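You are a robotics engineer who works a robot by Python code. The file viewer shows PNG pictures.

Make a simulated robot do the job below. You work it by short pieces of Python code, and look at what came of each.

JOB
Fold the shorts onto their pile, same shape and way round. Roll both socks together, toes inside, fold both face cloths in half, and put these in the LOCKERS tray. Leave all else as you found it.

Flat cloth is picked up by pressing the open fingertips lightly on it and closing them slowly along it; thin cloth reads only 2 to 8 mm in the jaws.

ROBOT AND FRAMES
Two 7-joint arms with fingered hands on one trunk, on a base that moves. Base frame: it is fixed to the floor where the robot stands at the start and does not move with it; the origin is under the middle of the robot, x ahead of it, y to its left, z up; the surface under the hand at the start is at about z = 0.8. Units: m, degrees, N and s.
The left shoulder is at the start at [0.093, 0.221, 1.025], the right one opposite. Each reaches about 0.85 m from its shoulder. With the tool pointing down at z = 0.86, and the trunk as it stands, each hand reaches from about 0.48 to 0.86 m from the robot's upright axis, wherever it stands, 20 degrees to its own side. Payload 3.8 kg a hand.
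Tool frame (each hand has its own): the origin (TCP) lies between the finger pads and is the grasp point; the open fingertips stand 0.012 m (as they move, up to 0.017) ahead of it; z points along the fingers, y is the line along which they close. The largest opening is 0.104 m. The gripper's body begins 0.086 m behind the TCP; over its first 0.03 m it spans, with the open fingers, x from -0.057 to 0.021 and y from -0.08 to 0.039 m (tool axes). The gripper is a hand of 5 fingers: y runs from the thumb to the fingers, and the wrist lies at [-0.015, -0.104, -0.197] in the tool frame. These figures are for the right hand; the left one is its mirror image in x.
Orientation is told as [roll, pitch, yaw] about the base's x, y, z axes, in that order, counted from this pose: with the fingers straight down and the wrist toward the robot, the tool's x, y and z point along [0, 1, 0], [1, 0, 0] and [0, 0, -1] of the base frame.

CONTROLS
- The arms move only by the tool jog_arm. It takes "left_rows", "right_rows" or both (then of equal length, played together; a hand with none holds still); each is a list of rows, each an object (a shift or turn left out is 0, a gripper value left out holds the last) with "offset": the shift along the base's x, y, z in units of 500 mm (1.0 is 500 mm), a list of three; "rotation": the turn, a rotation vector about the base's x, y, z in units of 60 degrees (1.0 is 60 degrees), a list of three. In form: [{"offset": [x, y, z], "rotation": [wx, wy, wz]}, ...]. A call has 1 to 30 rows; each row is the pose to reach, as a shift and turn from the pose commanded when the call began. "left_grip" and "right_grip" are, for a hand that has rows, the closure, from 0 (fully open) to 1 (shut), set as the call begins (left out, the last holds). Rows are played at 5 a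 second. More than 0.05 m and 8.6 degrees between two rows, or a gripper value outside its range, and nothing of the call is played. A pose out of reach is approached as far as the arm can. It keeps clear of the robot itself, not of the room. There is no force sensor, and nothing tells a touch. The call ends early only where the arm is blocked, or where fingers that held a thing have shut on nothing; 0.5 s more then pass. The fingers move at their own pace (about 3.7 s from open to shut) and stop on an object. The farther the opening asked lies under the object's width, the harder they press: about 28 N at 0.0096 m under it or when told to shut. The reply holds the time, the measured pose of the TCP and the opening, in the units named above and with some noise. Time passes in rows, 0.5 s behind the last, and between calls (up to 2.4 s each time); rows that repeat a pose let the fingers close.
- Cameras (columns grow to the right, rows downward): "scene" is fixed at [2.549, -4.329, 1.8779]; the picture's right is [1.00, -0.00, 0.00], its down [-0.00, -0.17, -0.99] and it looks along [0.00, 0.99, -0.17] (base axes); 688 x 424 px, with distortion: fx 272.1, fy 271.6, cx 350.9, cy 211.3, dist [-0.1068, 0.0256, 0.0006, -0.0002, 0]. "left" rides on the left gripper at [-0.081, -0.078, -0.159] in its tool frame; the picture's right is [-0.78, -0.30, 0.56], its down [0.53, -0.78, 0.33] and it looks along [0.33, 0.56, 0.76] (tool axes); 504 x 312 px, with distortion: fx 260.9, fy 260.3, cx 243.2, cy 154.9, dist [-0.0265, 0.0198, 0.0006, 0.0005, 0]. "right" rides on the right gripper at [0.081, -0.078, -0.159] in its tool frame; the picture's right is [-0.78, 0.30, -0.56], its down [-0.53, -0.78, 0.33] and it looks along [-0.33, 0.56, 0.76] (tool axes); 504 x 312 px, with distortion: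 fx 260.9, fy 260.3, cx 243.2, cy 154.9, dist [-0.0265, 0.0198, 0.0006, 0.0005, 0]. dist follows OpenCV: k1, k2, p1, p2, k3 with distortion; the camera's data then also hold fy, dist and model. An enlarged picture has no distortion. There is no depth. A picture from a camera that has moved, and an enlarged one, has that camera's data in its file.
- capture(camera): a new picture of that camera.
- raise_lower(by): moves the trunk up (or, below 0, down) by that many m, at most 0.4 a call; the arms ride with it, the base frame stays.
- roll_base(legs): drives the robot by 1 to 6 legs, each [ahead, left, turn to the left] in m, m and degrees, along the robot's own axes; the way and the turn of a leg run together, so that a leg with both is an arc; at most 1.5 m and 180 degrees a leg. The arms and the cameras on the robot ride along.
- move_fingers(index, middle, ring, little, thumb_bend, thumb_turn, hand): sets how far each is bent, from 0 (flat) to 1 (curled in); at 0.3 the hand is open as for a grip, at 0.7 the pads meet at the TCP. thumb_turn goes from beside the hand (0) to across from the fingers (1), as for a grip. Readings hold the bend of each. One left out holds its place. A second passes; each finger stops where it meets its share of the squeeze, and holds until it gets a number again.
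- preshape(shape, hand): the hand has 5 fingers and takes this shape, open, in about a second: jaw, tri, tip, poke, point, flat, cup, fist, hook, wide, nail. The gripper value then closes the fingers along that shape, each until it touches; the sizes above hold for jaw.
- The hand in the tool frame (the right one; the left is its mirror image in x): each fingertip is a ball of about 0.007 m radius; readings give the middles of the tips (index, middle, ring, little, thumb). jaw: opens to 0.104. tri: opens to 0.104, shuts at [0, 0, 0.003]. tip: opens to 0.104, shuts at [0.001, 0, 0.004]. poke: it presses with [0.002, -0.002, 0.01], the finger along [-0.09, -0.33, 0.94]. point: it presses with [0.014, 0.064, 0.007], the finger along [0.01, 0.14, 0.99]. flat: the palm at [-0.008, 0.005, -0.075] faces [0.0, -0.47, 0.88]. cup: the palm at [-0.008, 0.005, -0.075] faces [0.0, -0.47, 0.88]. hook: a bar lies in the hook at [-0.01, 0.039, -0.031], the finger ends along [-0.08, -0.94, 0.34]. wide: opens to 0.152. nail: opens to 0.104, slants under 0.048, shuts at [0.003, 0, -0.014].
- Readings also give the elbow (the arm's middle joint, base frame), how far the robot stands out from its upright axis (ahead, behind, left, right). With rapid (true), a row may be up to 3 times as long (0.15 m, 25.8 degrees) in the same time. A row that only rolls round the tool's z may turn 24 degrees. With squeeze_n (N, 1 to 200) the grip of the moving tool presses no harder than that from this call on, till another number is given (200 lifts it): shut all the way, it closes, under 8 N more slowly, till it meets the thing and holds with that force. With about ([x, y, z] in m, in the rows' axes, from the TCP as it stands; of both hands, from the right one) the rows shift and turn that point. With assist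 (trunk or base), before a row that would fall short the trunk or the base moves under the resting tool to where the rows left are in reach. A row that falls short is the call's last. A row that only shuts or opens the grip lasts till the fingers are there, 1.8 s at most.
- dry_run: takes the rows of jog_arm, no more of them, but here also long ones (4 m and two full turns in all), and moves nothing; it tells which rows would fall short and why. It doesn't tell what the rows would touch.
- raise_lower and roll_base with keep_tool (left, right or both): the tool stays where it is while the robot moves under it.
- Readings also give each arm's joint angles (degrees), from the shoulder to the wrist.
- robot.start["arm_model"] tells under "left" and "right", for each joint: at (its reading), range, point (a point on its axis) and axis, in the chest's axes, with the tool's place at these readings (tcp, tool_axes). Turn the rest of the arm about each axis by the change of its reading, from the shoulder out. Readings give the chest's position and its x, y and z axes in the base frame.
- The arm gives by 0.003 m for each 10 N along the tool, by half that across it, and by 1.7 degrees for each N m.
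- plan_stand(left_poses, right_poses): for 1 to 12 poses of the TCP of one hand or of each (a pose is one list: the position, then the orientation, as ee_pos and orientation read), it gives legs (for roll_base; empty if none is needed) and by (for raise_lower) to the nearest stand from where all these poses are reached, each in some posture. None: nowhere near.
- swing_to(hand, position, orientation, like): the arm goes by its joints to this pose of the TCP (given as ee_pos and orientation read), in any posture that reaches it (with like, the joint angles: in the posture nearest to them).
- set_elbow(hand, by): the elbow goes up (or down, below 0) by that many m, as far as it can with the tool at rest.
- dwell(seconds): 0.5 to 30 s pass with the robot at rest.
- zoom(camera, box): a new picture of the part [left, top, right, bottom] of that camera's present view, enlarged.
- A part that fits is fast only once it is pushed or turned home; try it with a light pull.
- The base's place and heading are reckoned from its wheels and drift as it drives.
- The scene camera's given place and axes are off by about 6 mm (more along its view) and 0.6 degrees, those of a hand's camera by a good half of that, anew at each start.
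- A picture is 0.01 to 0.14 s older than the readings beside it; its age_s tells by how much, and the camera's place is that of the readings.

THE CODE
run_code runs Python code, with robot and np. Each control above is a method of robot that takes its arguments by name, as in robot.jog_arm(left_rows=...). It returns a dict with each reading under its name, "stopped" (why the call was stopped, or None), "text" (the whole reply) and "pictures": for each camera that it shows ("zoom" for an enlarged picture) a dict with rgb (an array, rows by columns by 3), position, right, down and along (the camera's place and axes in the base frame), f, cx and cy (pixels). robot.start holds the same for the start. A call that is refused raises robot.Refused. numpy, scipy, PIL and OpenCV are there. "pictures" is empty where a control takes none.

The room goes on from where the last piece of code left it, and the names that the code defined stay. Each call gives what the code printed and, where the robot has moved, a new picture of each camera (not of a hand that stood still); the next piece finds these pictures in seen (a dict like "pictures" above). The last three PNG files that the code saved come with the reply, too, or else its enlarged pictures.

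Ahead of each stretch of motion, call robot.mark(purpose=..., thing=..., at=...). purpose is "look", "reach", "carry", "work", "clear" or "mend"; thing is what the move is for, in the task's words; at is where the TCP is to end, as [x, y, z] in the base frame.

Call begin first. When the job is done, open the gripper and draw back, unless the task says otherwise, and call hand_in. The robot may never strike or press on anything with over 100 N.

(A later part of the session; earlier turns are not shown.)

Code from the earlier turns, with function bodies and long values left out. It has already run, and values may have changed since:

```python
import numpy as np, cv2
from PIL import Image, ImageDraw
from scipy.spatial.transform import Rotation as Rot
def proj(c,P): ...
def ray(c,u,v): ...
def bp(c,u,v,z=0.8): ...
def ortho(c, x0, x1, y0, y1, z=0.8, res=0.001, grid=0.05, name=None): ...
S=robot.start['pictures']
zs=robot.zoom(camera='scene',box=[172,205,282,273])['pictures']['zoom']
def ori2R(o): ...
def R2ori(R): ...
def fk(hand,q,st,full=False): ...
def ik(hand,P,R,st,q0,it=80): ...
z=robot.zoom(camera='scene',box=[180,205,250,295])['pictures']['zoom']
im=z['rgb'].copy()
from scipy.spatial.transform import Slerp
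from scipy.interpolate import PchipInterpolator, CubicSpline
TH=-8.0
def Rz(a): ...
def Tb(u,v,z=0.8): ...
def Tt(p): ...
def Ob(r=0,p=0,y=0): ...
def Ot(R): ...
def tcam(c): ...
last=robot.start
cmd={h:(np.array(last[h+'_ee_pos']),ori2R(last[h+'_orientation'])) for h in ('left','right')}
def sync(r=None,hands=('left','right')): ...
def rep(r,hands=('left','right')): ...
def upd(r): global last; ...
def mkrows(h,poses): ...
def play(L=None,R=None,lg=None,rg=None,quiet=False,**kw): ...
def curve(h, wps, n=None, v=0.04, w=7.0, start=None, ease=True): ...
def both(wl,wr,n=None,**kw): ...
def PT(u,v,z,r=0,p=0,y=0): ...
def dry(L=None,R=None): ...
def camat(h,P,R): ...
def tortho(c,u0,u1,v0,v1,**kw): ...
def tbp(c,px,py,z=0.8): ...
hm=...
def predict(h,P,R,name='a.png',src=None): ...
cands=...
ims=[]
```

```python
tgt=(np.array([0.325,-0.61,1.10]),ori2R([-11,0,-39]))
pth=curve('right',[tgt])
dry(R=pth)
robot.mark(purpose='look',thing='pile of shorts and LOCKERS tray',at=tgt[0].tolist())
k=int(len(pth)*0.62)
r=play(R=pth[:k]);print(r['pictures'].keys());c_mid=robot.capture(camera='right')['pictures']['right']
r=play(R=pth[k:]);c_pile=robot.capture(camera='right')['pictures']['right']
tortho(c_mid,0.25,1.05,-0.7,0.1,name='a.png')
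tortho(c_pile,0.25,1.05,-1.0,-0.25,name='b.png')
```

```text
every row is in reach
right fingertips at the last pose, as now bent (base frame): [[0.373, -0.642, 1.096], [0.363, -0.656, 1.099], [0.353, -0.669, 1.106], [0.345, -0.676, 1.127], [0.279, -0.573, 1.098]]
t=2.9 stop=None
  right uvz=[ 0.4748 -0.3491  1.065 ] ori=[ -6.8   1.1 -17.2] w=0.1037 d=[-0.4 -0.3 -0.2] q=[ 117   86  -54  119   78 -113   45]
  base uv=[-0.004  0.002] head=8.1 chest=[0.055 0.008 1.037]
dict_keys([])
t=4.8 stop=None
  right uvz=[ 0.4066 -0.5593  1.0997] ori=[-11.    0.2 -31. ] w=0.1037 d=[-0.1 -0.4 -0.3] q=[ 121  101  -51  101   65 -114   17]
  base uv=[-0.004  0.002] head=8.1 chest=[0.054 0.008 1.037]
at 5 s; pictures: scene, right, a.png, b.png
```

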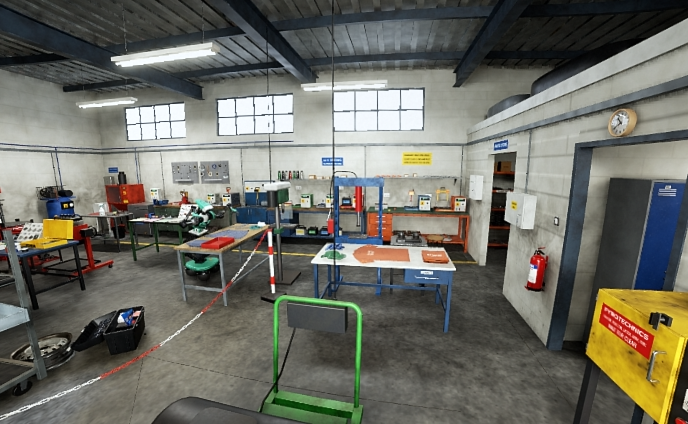

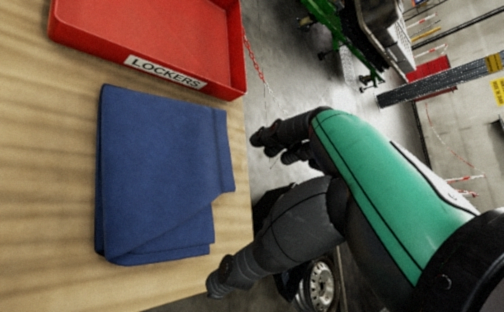

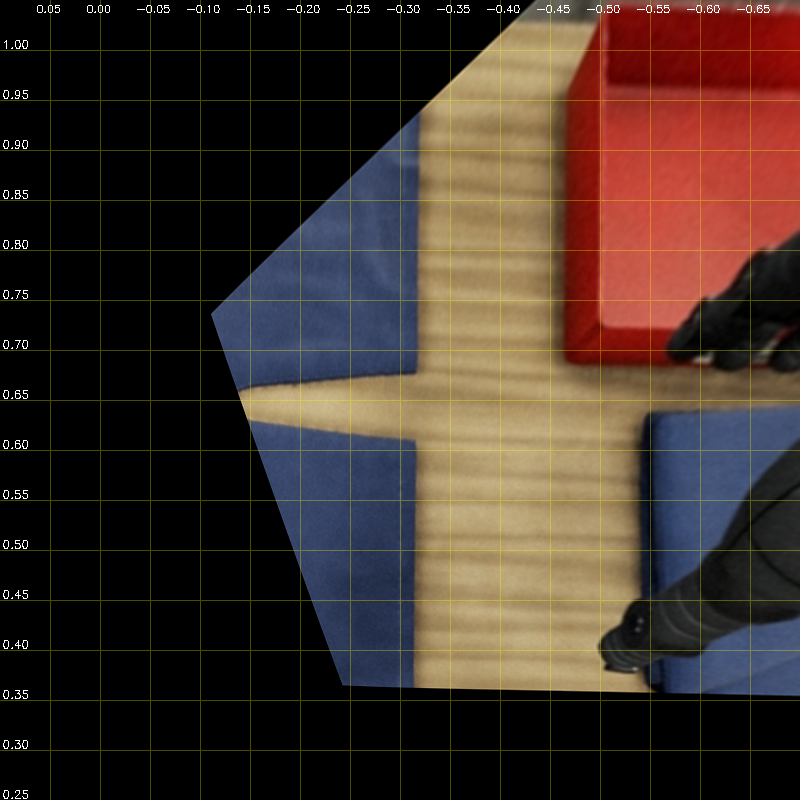

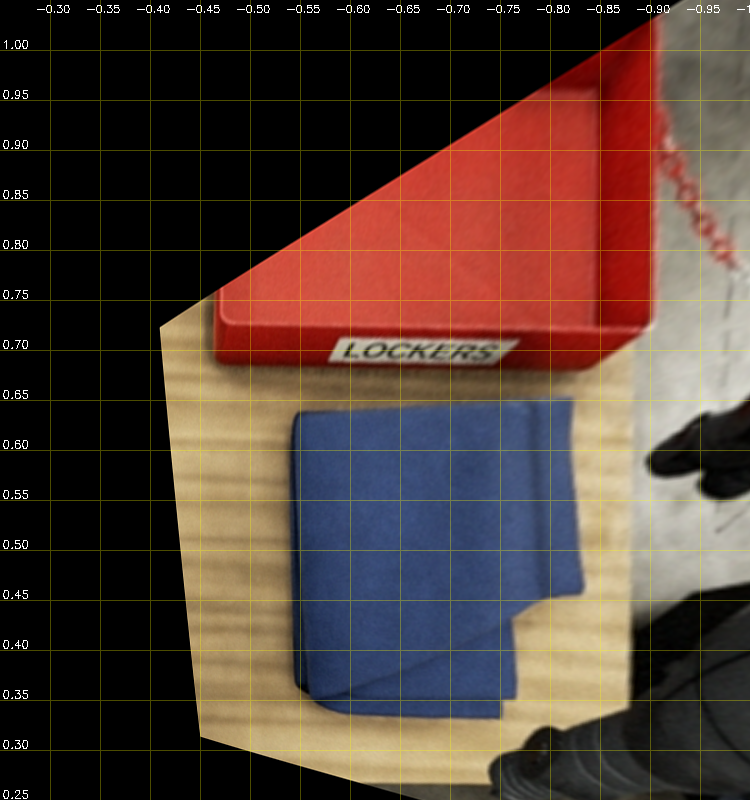

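```python
zp=robot.zoom(camera='right',box=[70,60,270,290])['pictures']['zoom']
Image.fromarray(zp['rgb']).save('a.png')
zp2=robot.zoom(camera='right',box=[80,180,250,285])['pictures']['zoom']
Image.fromarray(zp2['rgb']).save('b.png')
im1=tortho(c_pile,0.28,0.72,-0.9,-0.48,z=0.825,res=0.0006)
im2=tortho(S['right'],0.4,1.05,-0.4,0.25,z=0.803,res=0.001)
im1=cv2.resize(im1,(int(im1.shape[1]*im2.shape[0]/im1.shape[0]),im2.shape[0]))
Image.fromarray(np.hstack([im2,im1])).save('c.png')
```

```text
at 5 s; pictures: a.png, b.png, c.png
```

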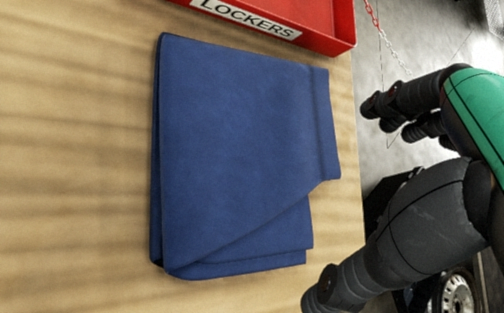

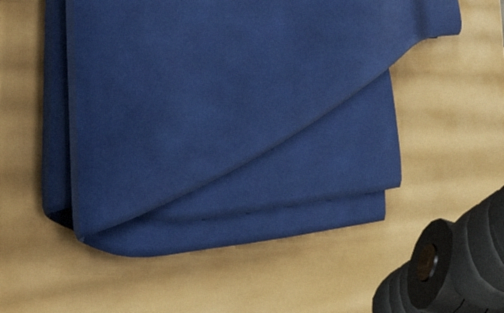

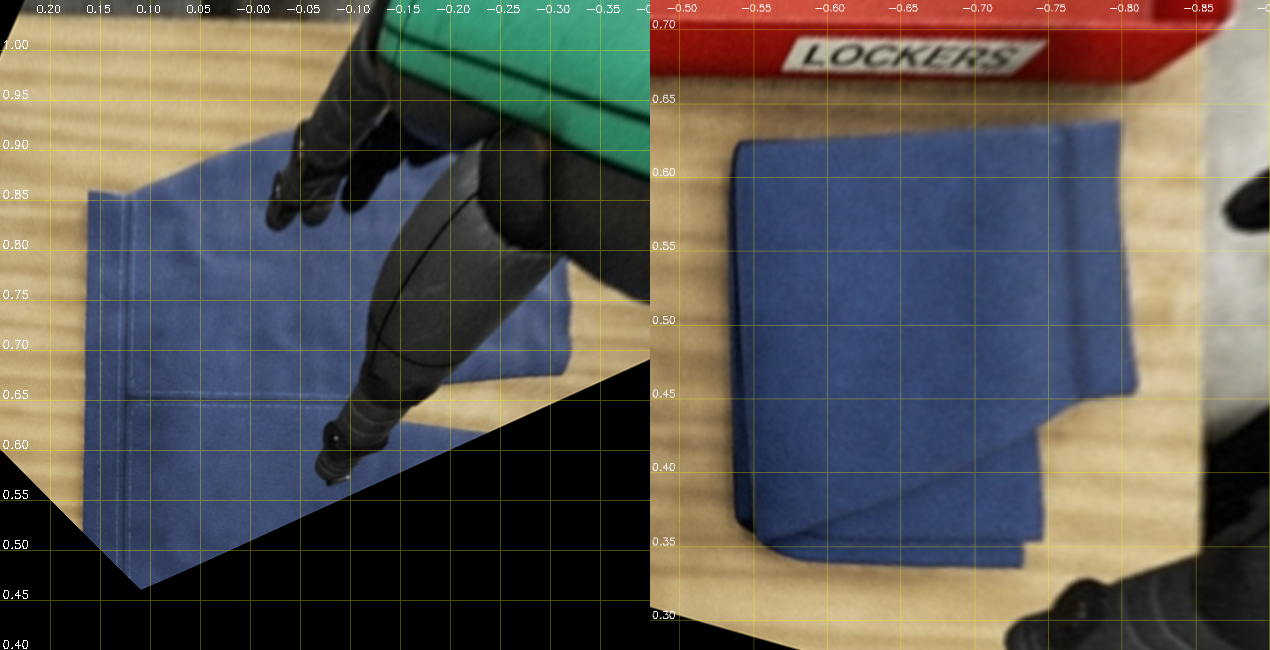

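```python
zf=robot.zoom(camera='scene',box=[110,190,290,310])['pictures']['zoom']
im=zf['rgb'].copy()
for u in np.arange(-1.5,1.3,0.25):
    for v in np.arange(-1.5,2.1,0.25):
        p=proj(zf,Tb(u,v,0));cv2.circle(im,(int(p[0]),int(p[1])),1,(255,0,0) if abs(u)>1e-3 and abs(v)>1e-3 else (0,255,255),-1)
Image.fromarray(cv2.resize(im,None,fx=2,fy=2,interpolation=cv2.INTER_CUBIC)).save('a.png')
print(Tt(bp(z,395/2,560/2,0)),Tt(bp(z,130/2,442/2,0)),Tt(bp(z,945/2,537/2,0)))
```

```text
[-0.71649508  0.37343492  0.        ] [-1.9222718   0.97323497  0.        ] [0.3492646  0.65286574 0.        ]
at 5 s; pictures: a.png
```

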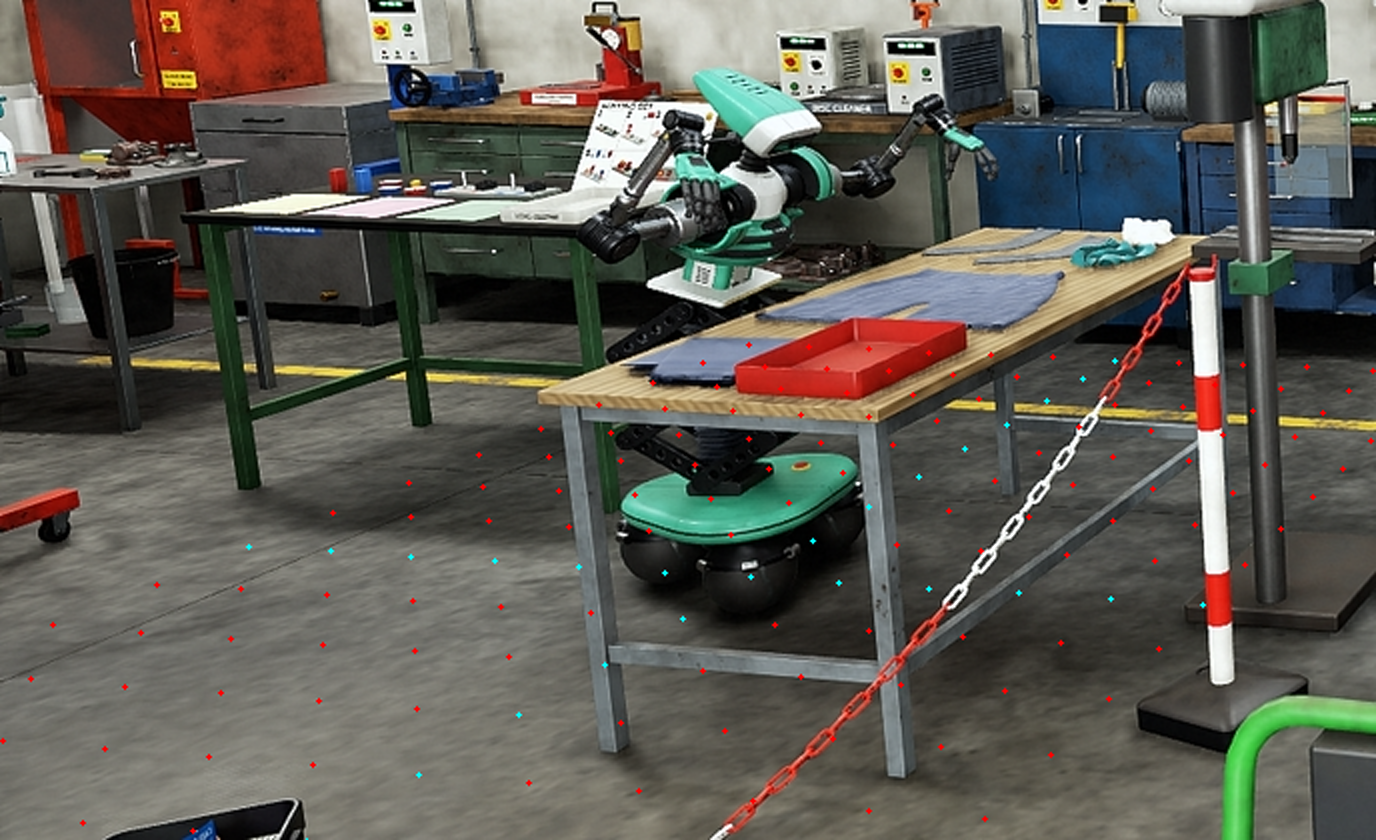

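```python
def base_to(u,v,head=0.0,**kw):
    b=last['robot x, y, heading'];d=Tb(u,v,0)[:2]-np.array(b[:2]);turn=(head+TH)-b[2]
    if abs(turn)<0.6: turn=0.0
    a=np.radians(b[2]+turn/2)
    leg=[float(d[0]*np.cos(a)+d[1]*np.sin(a)),float(-d[0]*np.sin(a)+d[1]*np.cos(a)),float(turn)]
    r=upd(robot.roll_base(legs=[leg],**kw));sync(r);rep(r);return r
def cap(h): return robot.capture(camera=h)['pictures'][h]
robot.mark(purpose='reach',thing='shorts',at=Tb(0.91,-0.28,0.815).tolist())
r=base_to(0.13,-0.07)
print(r['text'])
L,R=both([PT(0.74,0.15,0.97)],[PT(0.72,-0.45,1.04,0,0,-8),PT(0.80,-0.30,0.97)])
dry(L,R)
dry(curve('left',[PT(0.74,0.15,0.97),PT(0.825,0.13,0.812)]),None)
dry(None,curve('right',[PT(0.72,-0.45,1.04,0,0,-8),PT(0.80,-0.30,0.97),PT(0.91,-0.28,0.812)]))
```

```text
t=7.1 stop=None
  left uvz=[0.6184 0.3076 1.0024] ori=[-0.1  0.4 -0.6] w=0.1037 d=[0. 0. 0.] q=[ 48  76   8 116  78 -98  24]
  right uvz=[ 0.4567 -0.6846  1.1001] ori=[-11.    0.1 -39.4] w=0.1037 d=[0. 0. 0.] q=[ 121  101  -51  101   65 -114   17]
  base uv=[ 0.135 -0.072] head=-0.2 chest=[ 0.191 -0.073  1.037]
t: 7.1
left_ee_pos: [0.6552, 0.2185, 1.0024]
left_orientation: [-0.1, 0.4, -8.6]
left_width: 0.1037
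left_shape: jaw
left_bend: [0.3, 0.3, 0.3, 0.3, 0.3, 0.97]
left_fingertips: [[-0.0059, 0.0576, 0.0032], [0.0117, 0.0587, 0.0036], [0.0275, 0.0603, 0.0006], [0.0433, 0.057, -0.0188], [0.0, -0.0591, 0.0015]]
left_joint angles: [48.4, 75.6, 7.8, 116.5, 78.4, -98.4, 23.9]
left_elbow: [0.3511, 0.386, 0.982]
right_ee_pos: [0.357, -0.7415, 1.1001]
right_orientation: [-11.0, 0.1, -47.4]
right_width: 0.1037
right_shape: jaw
right_bend: [0.3, 0.3, 0.3, 0.3, 0.3, 0.97]
right_fingertips: [[0.0066, 0.0581, 0.003], [-0.0107, 0.0592, 0.0037], [-0.0286, 0.059, 0.0002], [-0.0432, 0.0567, -0.0185], [-0.0003, -0.0592, 0.0014]]
right_joint angles: [120.9, 100.6, -51.3, 101.0, 65.0, -114.4, 16.9]
right_elbow: [0.108, -0.6069, 1.036]
trunk travel left (down, up): [-0.12, 0.337]
robot x, y, heading: [0.1233, -0.0898, -8.2]
stands out: [0.56, 0.36, 0.58, 0.68]
chest position: [0.1791, -0.099, 1.037]
chest axes: [[0.9465, -0.1396, -0.2911], [0.1458, 0.9893, -0.0002], [0.288, -0.0422, 0.9567]]
every row is in reach
left fingertips at the last pose, as now bent (base frame): [[0.81, 0.031, 0.967], [0.814, 0.048, 0.966], [0.817, 0.064, 0.97], [0.816, 0.08, 0.989], [0.695, 0.054, 0.968]]
right fingertips at the last pose, as now bent (base frame): [[0.809, -0.411, 0.967], [0.808, -0.428, 0.966], [0.805, -0.445, 0.97], [0.801, -0.459, 0.989], [0.692, -0.4, 0.968]]
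every row is in reach
left fingertips at the last pose, as now bent (base frame): [[0.892, 0.0, 0.809], [0.895, 0.016, 0.808], [0.898, 0.032, 0.812], [0.898, 0.048, 0.831], [0.777, 0.022, 0.81]]
every row is in reach
right fingertips at the last pose, as now bent (base frame): [[0.921, -0.406, 0.809], [0.919, -0.423, 0.808], [0.917, -0.44, 0.812], [0.913, -0.455, 0.831], [0.804, -0.396, 0.81]]
at 7 s; pictures: scene, right, left
```

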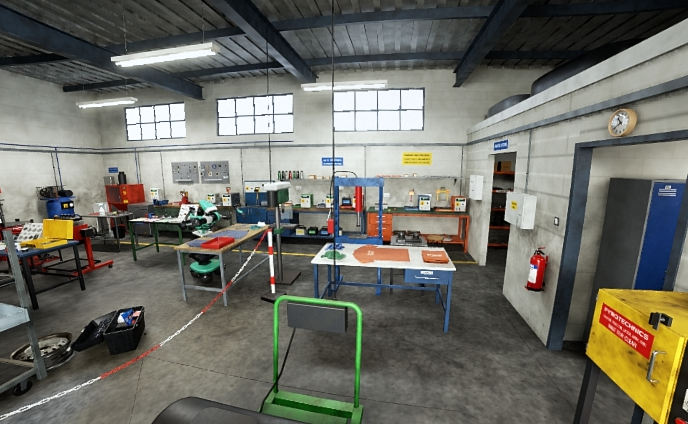

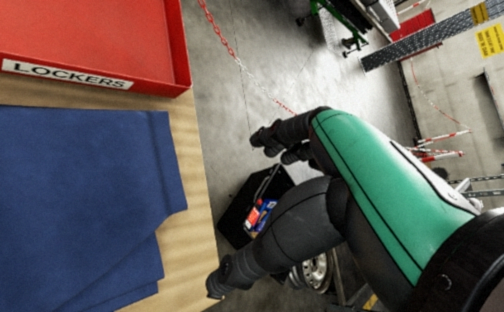

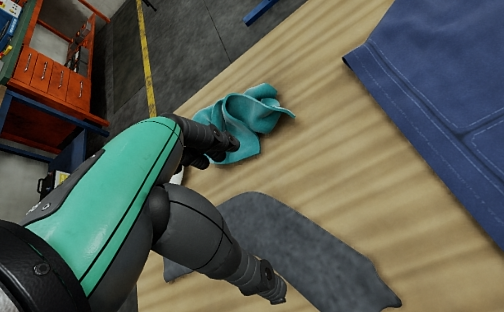

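```python
c_l1=seen['left'];c_r1=seen['right']
L,R=both([PT(0.78,0.15,0.95)],[PT(0.72,-0.45,1.03,0,0,-8),PT(0.85,-0.31,0.95)])
r=play(L,R,lg=0.42,rg=0.42)
print(r['left_fingertips'],r['right_fingertips'])
c_l2=cap('left');c_r2=cap('right')
a=tortho(c_l2,0.68,1.08,-0.1,0.35,z=0.802);b=tortho(c_r2,0.68,1.08,-0.5,-0.05,z=0.802)
a2=tortho(c_l1,0.68,1.08,-0.1,0.35,z=0.802);b2=tortho(c_mid,0.68,1.08,-0.5,-0.05,z=0.802)
Image.fromarray(np.vstack([np.hstack([a,b]),np.hstack([a2,b2])])).save('a.png')
```

```text
t=11.0 stop=None
  left uvz=[0.7806 0.1497 0.9496] ori=[ 0.   0.1 -0.1] w=0.0600 d=[ 0.6 -0.3 -0.4] q=[ 84  40 -36  95  48 -98  32]
  right uvz=[ 0.8507 -0.3096  0.9498] ori=[-0.1  0.1  0. ] w=0.0604 d=[ 0.7  0.4 -0.2] q=[107  40 -68  73  64 -79  30]
  base uv=[ 0.135 -0.072] head=-0.2 chest=[ 0.191 -0.073  1.037]
[[-0.0064, 0.0372, 0.0047], [0.0101, 0.0376, 0.0041], [0.0266, 0.0382, 0.0005], [0.0426, 0.0404, -0.0112], [-0.0005, -0.0377, 0.0027]] [[0.006, 0.0366, 0.004], [-0.0109, 0.0378, 0.0039], [-0.0266, 0.0377, -0.0002], [-0.0418, 0.0401, -0.0124], [-0.0005, -0.0378, 0.0027]]
at 11 s; pictures: scene, right, left, a.png
```

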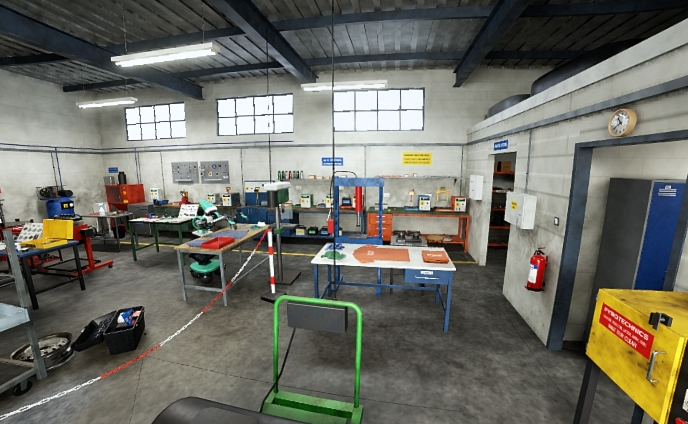

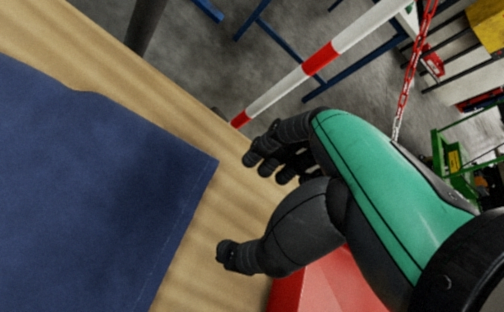

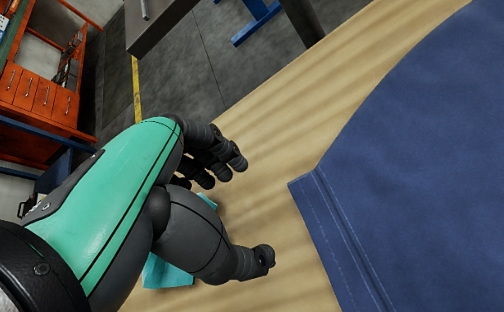

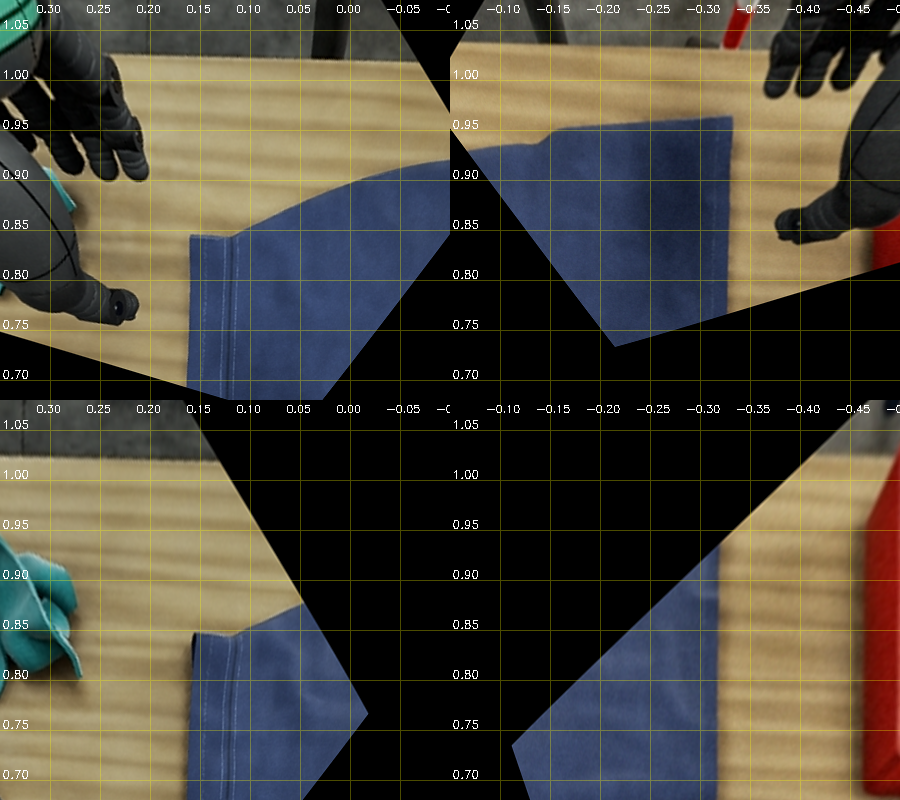

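```python
def tri(obs):
    A=np.zeros((3,3));b=np.zeros(3)
    for c,u,v in obs:
        c=tcam(c);d=ray(c,u,v);M=np.eye(3)-np.outer(d,d);A+=M;b+=M@c['position']
    p=np.linalg.solve(A,b)
    return np.round(p,4),[np.round(proj(tcam(c),p)-[u,v],1) for c,u,v in obs]
def crop(c,u,v,r=25,k=8):
    im=cv2.getRectSubPix(np.ascontiguousarray(c['rgb']),(2*r+1,2*r+1),(float(u),float(v)))
    im=cv2.resize(im,None,fx=k,fy=k,interpolation=cv2.INTER_CUBIC)
    cv2.drawMarker(im,(r*k+k//2,r*k+k//2),(255,0,0),0,10);return im
obs=[(c_l1,343,57),(c_l2,288,183),(S['right'],185,64)]
print(tri(obs));print(tri(obs[:2]))
Image.fromarray(np.hstack([crop(*o) for o in obs])).save('a.png')
z1=robot.zoom(camera='left',box=[240,140,360,230])['pictures']['zoom']
z2=robot.zoom(camera='right',box=[150,120,270,210])['pictures']['zoom']
Image.fromarray(np.hstack([z1['rgb'],z2['rgb']])).save('b.png')
```

```text
(array([0.8386, 0.1558, 0.817 ]), [array([-0.8, -2.9]), array([-1.7,  0.2]), array([-1.8,  2.6])])
(array([0.8414, 0.156 , 0.8077]), [array([-0.4, -0.1]), array([0.4, 0.2])])
at 11 s; pictures: a.png, b.png
```

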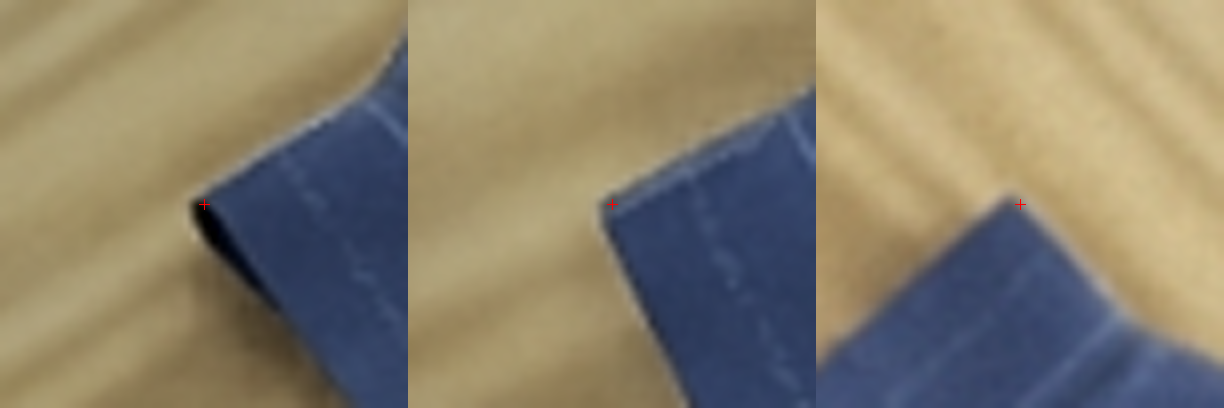

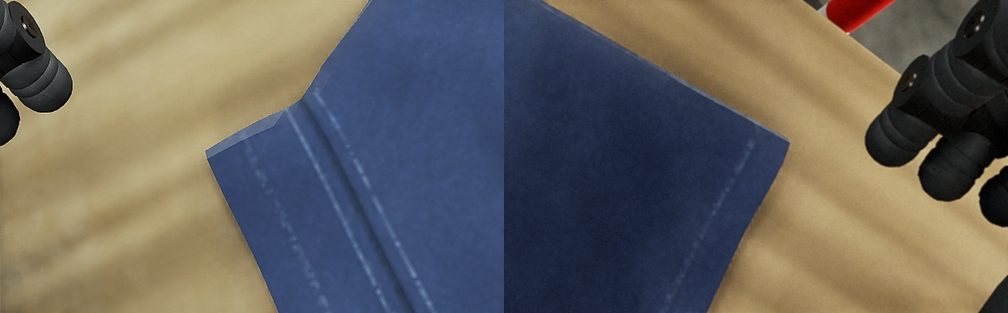

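```python
print(tbp(c_r2,219.5,161,0.81))
L,R=both([PT(0.809,0.129,0.86),PT(0.809,0.129,0.822)],[PT(0.922,-0.296,0.86),PT(0.922,-0.296,0.822)],v=0.03)
dry(L,R)
r=play(L,R)
for zz in (0.815,0.811):
    r=play([PT(0.809,0.129,zz)],[PT(0.922,-0.296,zz)])
    print(r['left_fingertips'],r['right_fingertips'])
c_l3=cap('left');c_r3=cap('right')
z1=robot.zoom(camera='left',box=[170,110,370,312])['pictures']['zoom']
z2=robot.zoom(camera='right',box=[140,110,340,312])['pictures']['zoom']
Image.fromarray(np.hstack([z1['rgb'],z2['rgb']])).save('b.png')
```

```text
[ 0.95934727 -0.32991612  0.81      ]
every row is in reach
left fingertips at the last pose, as now bent (base frame): [[0.855, 0.004, 0.818], [0.857, 0.021, 0.818], [0.861, 0.037, 0.822], [0.865, 0.052, 0.834], [0.782, 0.02, 0.819]]
right fingertips at the last pose, as now bent (base frame): [[0.909, -0.421, 0.818], [0.907, -0.438, 0.818], [0.906, -0.454, 0.822], [0.906, -0.469, 0.834], [0.834, -0.416, 0.819]]
t=12.7 stop=None
  left uvz=[0.8095 0.129  0.822 ] ori=[-0.1  0.  -0. ] w=0.0600 d=[0.5 0.  0. ] q=[ 72  38 -42  92  40 -82  34]
  right uvz=[ 0.9228 -0.2968  0.8215] ori=[-0.2 -0.1 -0.1] w=0.0604 d=[ 0.8 -0.8 -0.5] q=[ 98  25 -70  48  59 -62  23]
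  base uv=[ 0.135 -0.072] head=-0.2 chest=[ 0.191 -0.073  1.037]
t=14.1 stop=None
  left uvz=[0.8092 0.1292 0.815 ] ori=[-0.1  0.1  0. ] w=0.0600 d=[0.2 0.2 0. ] q=[ 71  38 -42  92  40 -82  34]
  right uvz=[ 0.9221 -0.2954  0.8158] ori=[-0.2 -0.1 -0.1] w=0.0604 d=[0.1 0.6 0.8] q=[ 97  26 -70  49  59 -61  23]
  base uv=[ 0.135 -0.072] head=-0.2 chest=[ 0.191 -0.073  1.037]
[[-0.0064, 0.0372, 0.0047], [0.0101, 0.0376, 0.0041], [0.0266, 0.0382, 0.0005], [0.0426, 0.0404, -0.0112], [-0.0005, -0.0377, 0.0027]] [[0.006, 0.0366, 0.004], [-0.0109, 0.0378, 0.0039], [-0.0266, 0.0377, -0.0002], [-0.0418, 0.0401, -0.0124], [-0.0005, -0.0378, 0.0027]]
t=14.6 stop=None
  left uvz=[0.8096 0.1288 0.812 ] ori=[-0.1  0.1  0. ] w=0.0600 d=[ 0.6 -0.2  1. ] q=[ 71  38 -42  92  40 -81  34]
  right uvz=[ 0.9223 -0.296   0.813 ] ori=[-0.2 -0.2 -0.1] w=0.0604 d=[ 0.3 -0.   2. ] q=[ 98  26 -72  48  60 -60  24]
  base uv=[ 0.135 -0.072] head=-0.2 chest=[ 0.191 -0.073  1.037]
[[-0.0064, 0.0372, 0.0047], [0.0101, 0.0376, 0.0041], [0.0266, 0.0382, 0.0005], [0.0426, 0.0404, -0.0112], [-0.0005, -0.0377, 0.0027]] [[0.006, 0.0366, 0.004], [-0.0109, 0.0378, 0.0039], [-0.0266, 0.0377, -0.0002], [-0.0418, 0.0401, -0.0124], [-0.0005, -0.0378, 0.0027]]
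at 15 s; pictures: scene, right, left, b.png
```

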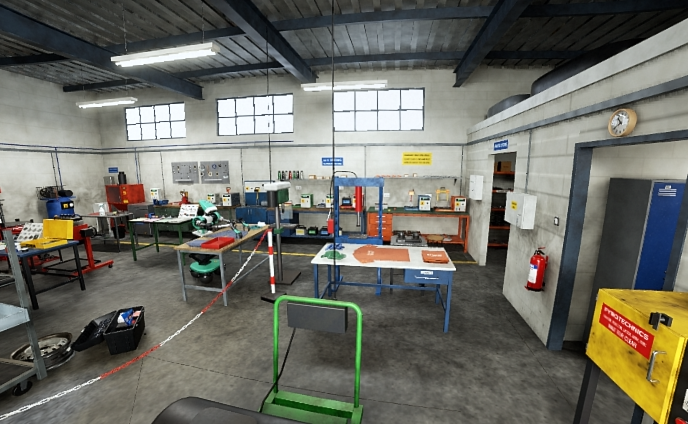

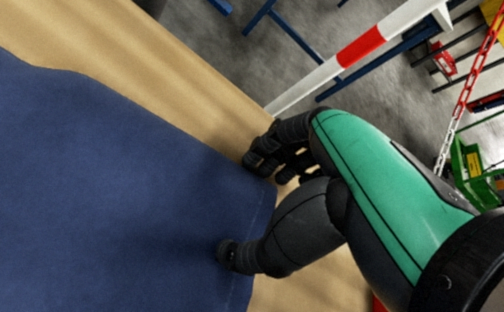

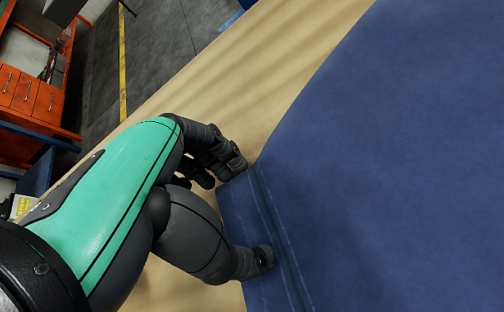

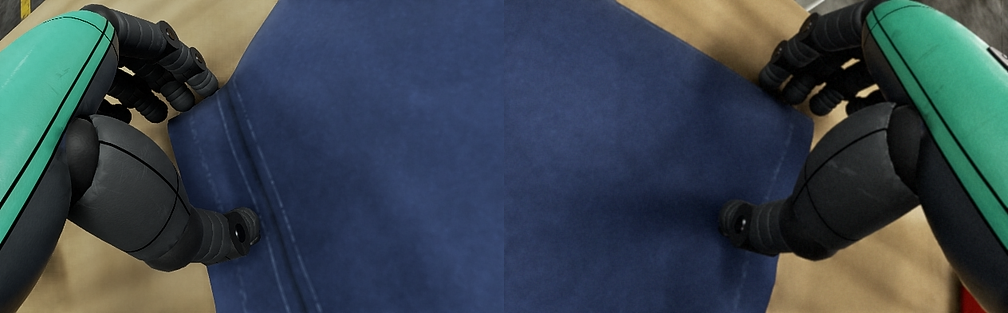

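```python
r=play([PT(0.809,0.129,0.8105)]*12,[PT(0.922,-0.296,0.8115)]*12,lg=1.0,rg=1.0)
print(r['left_fingertips'],r['right_fingertips'],r['left_bend'],r['right_bend'])
def zz2(name='b.png'):
    z1=robot.zoom(camera='left',box=[170,110,370,312])['pictures']['zoom']
    z2=robot.zoom(camera='right',box=[140,110,340,312])['pictures']['zoom']
    Image.fromarray(np.hstack([z1['rgb'],z2['rgb']])).save(name)
zz2()
```

```text
t=19.6 stop=None
  left uvz=[0.8088 0.1289 0.8126] ori=[-0.1  0.  -0. ] w=0.0000 d=[-0.2 -0.1  2.1] q=[ 71  38 -42  92  40 -81  34]
  right uvz=[ 0.9214 -0.2963  0.8137] ori=[-0.2 -0.2 -0.1] w=0.0000 d=[-0.6 -0.3  2.2] q=[ 98  26 -72  49  60 -60  24]
  base uv=[ 0.135 -0.072] head=-0.2 chest=[ 0.19  -0.073  1.037]
[[-0.007, 0.0036, 0.0039], [0.0087, 0.0021, 0.0037], [0.0273, -0.0009, 0.0011], [0.0423, 0.0023, -0.0116], [-0.0016, -0.0128, 0.0029]] [[0.0067, 0.0045, 0.0052], [-0.0102, 0.0029, 0.0038], [-0.0272, -0.0004, 0.0012], [-0.0423, 0.0, -0.0121], [0.0007, -0.0096, 0.0019]] [0.69, 0.71, 0.72, 0.72, 0.66, 1.0] [0.69, 0.71, 0.72, 0.72, 0.67, 1.0]
at 20 s; pictures: scene, right, left, b.png
```

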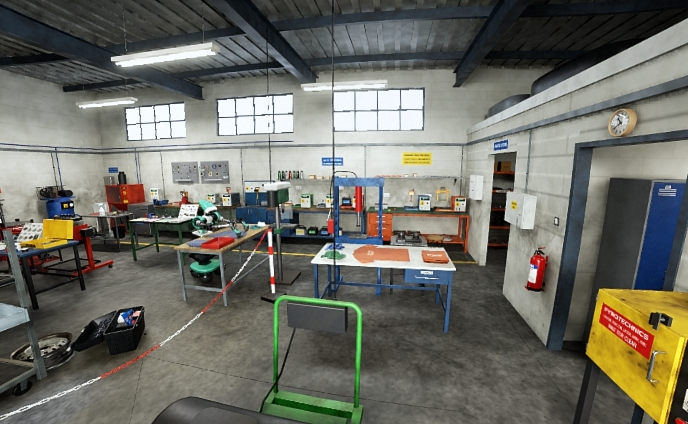

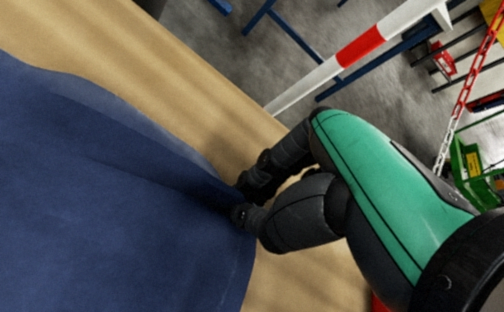

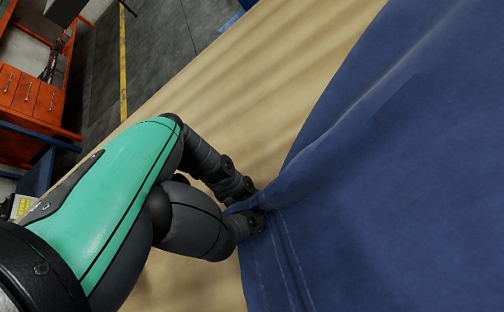

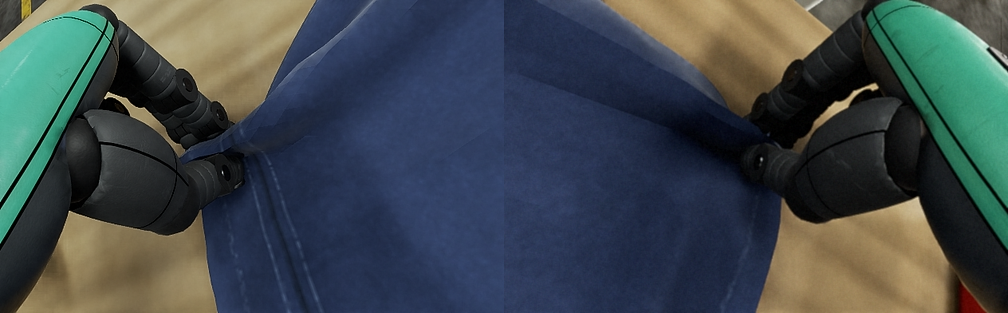

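```python
robot.mark(purpose='work',thing='shorts',at=Tb(0.38,-0.29,0.83).tolist())
L,R=both([PT(0.795,0.128,0.862)],[PT(0.895,-0.296,0.89)],v=0.02)
r=play(L,R)
zz2()
def sc(box=[185,205,270,257],name='c.png',k=1.5):
    z=robot.zoom(camera='scene',box=box)['pictures']['zoom']
    Image.fromarray(cv2.resize(z['rgb'],None,fx=k,fy=k,interpolation=cv2.INTER_CUBIC)).save(name);return z
z=sc()
```

```text
t=21.7 stop=None
  left uvz=[0.7957 0.1278 0.8625] ori=[-0.1  0.1  0. ] w=0.0000 d=[ 0.7 -0.2  0.5] q=[ 75  38 -40  96  42 -88  35]
  right uvz=[ 0.8957 -0.2956  0.8904] ori=[-0.2  0.  -0.1] w=0.0000 d=[0.7 0.4 0.4] q=[102  31 -69  60  61 -70  27]
  base uv=[ 0.135 -0.072] head=-0.2 chest=[ 0.191 -0.073  1.037]
at 22 s; pictures: scene, right, left, b.png, c.png
```

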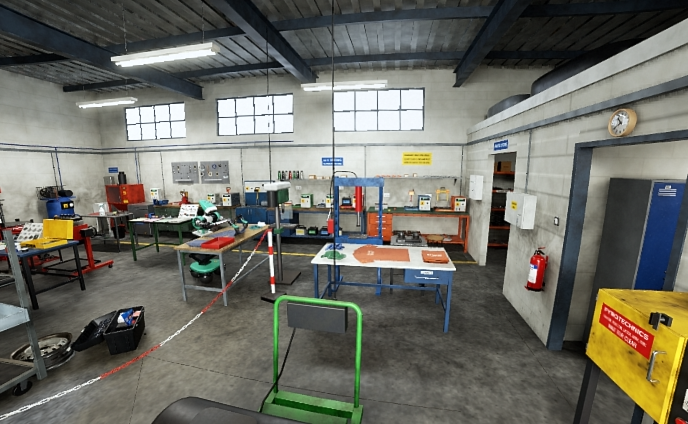

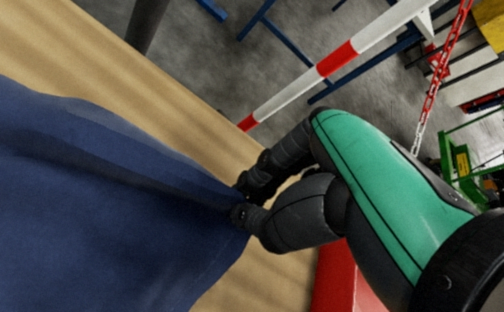

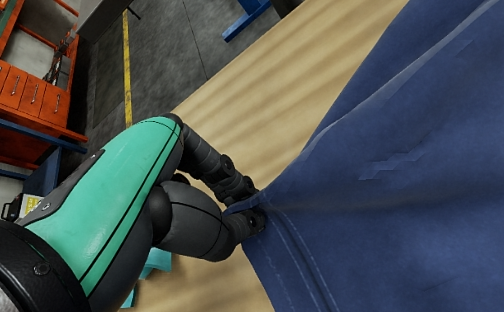

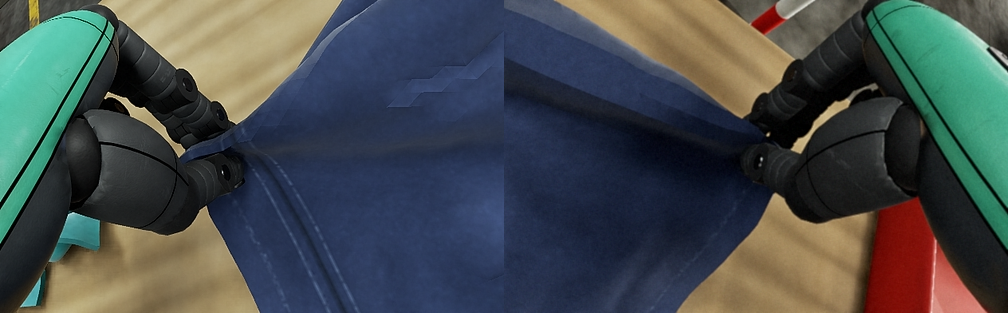

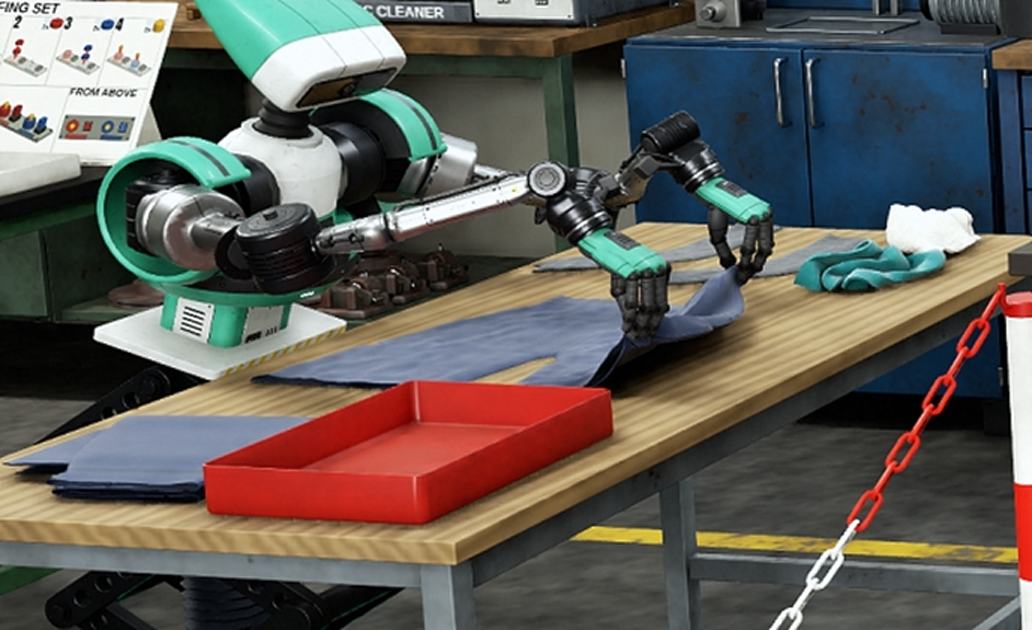

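```python
def stand(u,v,head=0.0,st=None):
    st=st or last;b=st['robot x, y, heading'];Rr=Rz(head+TH-b[2])
    c=Rr@(np.array(st['chest position'])-[b[0],b[1],0])+Tb(u,v,0)
    return {'chest position':c,'chest axes':(Rr@np.array(st['chest axes']).T).T}
def chain(h,seq,q=None,show=True):
    q=np.array(q if q is not None else last[h+'_joint angles'],float);worst=0
    for (P,R),s in seq:
        q,e=ik(h,P,R,s,q);worst=max(worst,e)
        if show: print(h,np.round(Tt(P),3),np.round(q).astype(int),'OK' if e<2e-3 else 'SHORT %.3f'%e)
    return q,worst
s0=last;s1=stand(-0.19,-0.07)
chain('left',[(PT(0.72,0.128,0.92,0,-15),s0),(PT(0.645,0.128,0.935,0,-25),s0),(PT(0.645,0.128,0.935,0,-25),stand(0,-0.07)),(PT(0.645,0.128,0.935,0,-25),s1),(PT(0.55,0.128,0.89,0,-30),s1),(PT(0.48,0.128,0.835,0,-30),s1)])
chain('right',[(PT(0.78,-0.296,0.99,0,-15),s0),(PT(0.645,-0.296,1.02,0,-25),s0),(PT(0.645,-0.296,1.02,0,-25),stand(0,-0.07)),(PT(0.645,-0.296,1.02,0,-25),s1),(PT(0.5,-0.296,0.95,0,-30),s1),(PT(0.37,-0.296,0.835,0,-30),s1)])
L,R=both([PT(0.73,0.128,0.918,0,-12),PT(0.645,0.128,0.935,0,-25)],[PT(0.78,-0.296,0.99,0,-12),PT(0.645,-0.296,1.02,0,-25)],v=0.025)
dry(L,R)
```

```text
left [0.72  0.128 0.92 ] [ 66  52 -33 125  39 -88  47] OK
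left [0.645 0.128 0.935] [ 54  61 -23 142  36 -87  54] SHORT 0.016
left [0.645 0.128 0.935] [ 66  47 -34 117  28 -78  44] OK
left [0.645 0.128 0.935] [ 88  23 -42  62  27 -56  26] OK
left [0.55  0.128 0.89 ] [ 67  38 -39  97  18 -60  41] OK
left [0.48  0.128 0.835] [ 53  47 -38 113  11 -60  51] OK
right [ 0.78  -0.296  0.99 ] [103  56 -64 106  56 -76  47] OK
right [ 0.645 -0.296  1.02 ] [103  78 -57 140  58 -78  61] OK
right [ 0.645 -0.296  1.02 ] [102  60 -62 112  49 -72  51] OK
right [ 0.645 -0.296  1.02 ] [108  29 -66  55  50 -54  28] OK
right [ 0.5   -0.296  0.95 ] [ 93  59 -66 109  34 -59  57] OK
right [ 0.37  -0.296  0.835] [ 75  78 -72 136  10 -59  81] OK
left hand would fall short: row 14 (row 14: joint 4 at its end (1 is at the shoulder); short by 0.008 m and 1.0 degrees; the last pose is in reach with the trunk moved by 0.05 m; with assist the robot looks for a place from which the rows are in reach)
left fingertips at the last pose, as now bent (base frame): [[0.66, 0.029, 0.933], [0.661, 0.045, 0.933], [0.66, 0.064, 0.934], [0.659, 0.08, 0.947], [0.646, 0.036, 0.927]]
right fingertips at the last pose, as now bent (base frame): [[0.604, -0.377, 1.017], [0.6, -0.394, 1.017], [0.594, -0.41, 1.019], [0.588, -0.424, 1.032], [0.59, -0.382, 1.014]]
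at 22 s; pictures: scene
```

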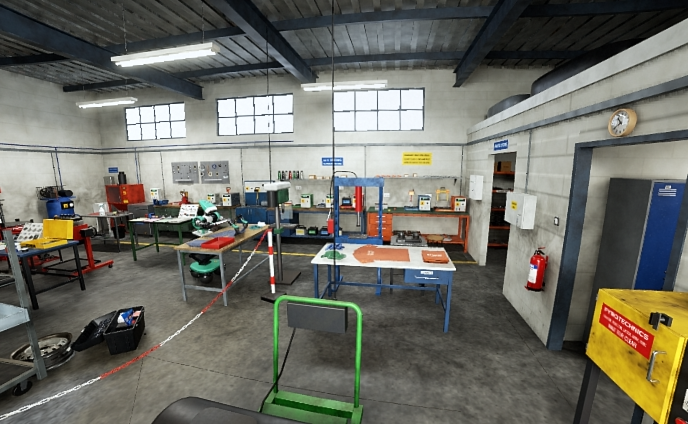

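```python
s1=stand(-0.175,-0.07)
chain('left',[(PT(0.665,0.128,0.935,0,-22),s0),(PT(0.665,0.128,0.935,0,-22),stand(0,-0.07)),(PT(0.665,0.128,0.935,0,-22),s1)])
chain('right',[(PT(0.665,-0.296,1.02,0,-22),s0),(PT(0.665,-0.296,1.02,0,-22),stand(0,-0.07)),(PT(0.665,-0.296,1.02,0,-22),s1)])
L,R=both([PT(0.74,0.128,0.915,0,-11),PT(0.665,0.128,0.935,0,-22)],[PT(0.79,-0.296,0.985,0,-11),PT(0.665,-0.296,1.02,0,-22)],v=0.025)
r=play(L,R)
if not r['stopped']:
    r=base_to(-0.175,-0.07,keep_tool='both')
z=sc()
a=tortho(cap('left'),0.25,1.0,-0.4,0.3,z=0.805);b=tortho(cap('right'),0.25,1.0,-0.5,0.2,z=0.805)
Image.fromarray(np.hstack([a,b])).save('a.png')
```

```text
left [0.665 0.128 0.935] [ 57  62 -27 140  37 -86  55] OK
left [0.665 0.128 0.935] [ 71  45 -37 111  31 -78  42] OK
left [0.665 0.128 0.935] [ 91  21 -43  56  30 -57  23] OK
right [ 0.665 -0.296  1.02 ] [104  74 -58 134  59 -80  58] OK
right [ 0.665 -0.296  1.02 ] [103  56 -63 105  52 -73  47] OK
right [ 0.665 -0.296  1.02 ] [110  25 -65  47  53 -55  23] OK
t=24.9 stop=None
  left uvz=[0.6655 0.1273 0.9358] ori=[ -0.  -21.9   0. ] w=0.0000 d=[ 0.5 -0.7  0.8] q=[ 58  62 -27 140  38 -86  55]
  right uvz=[ 0.6657 -0.2957  1.0203] ori=[ -0.1 -21.9  -0. ] w=0.0000 d=[0.7 0.3 0.3] q=[104  73 -59 134  59 -80  58]
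  base uv=[ 0.135 -0.072] head=-0.2 chest=[ 0.192 -0.073  1.037]
t=31.6 stop=None
  left uvz=[0.6648 0.1213 0.936 ] ori=[ -0.1 -22.   -0.5] w=0.0000 d=[0. 0. 0.] q=[ 91  21 -43  56  30 -58  23]
  right uvz=[ 0.6614 -0.3026  1.0207] ori=[  0.2 -21.8  -0.7] w=0.0000 d=[0. 0. 0.] q=[111  24 -67  46  54 -55  23]
  base uv=[-0.175 -0.068] head=-1.0 chest=[-0.12  -0.07   1.036]
at 32 s; pictures: scene, right, left, c.png, a.png
```

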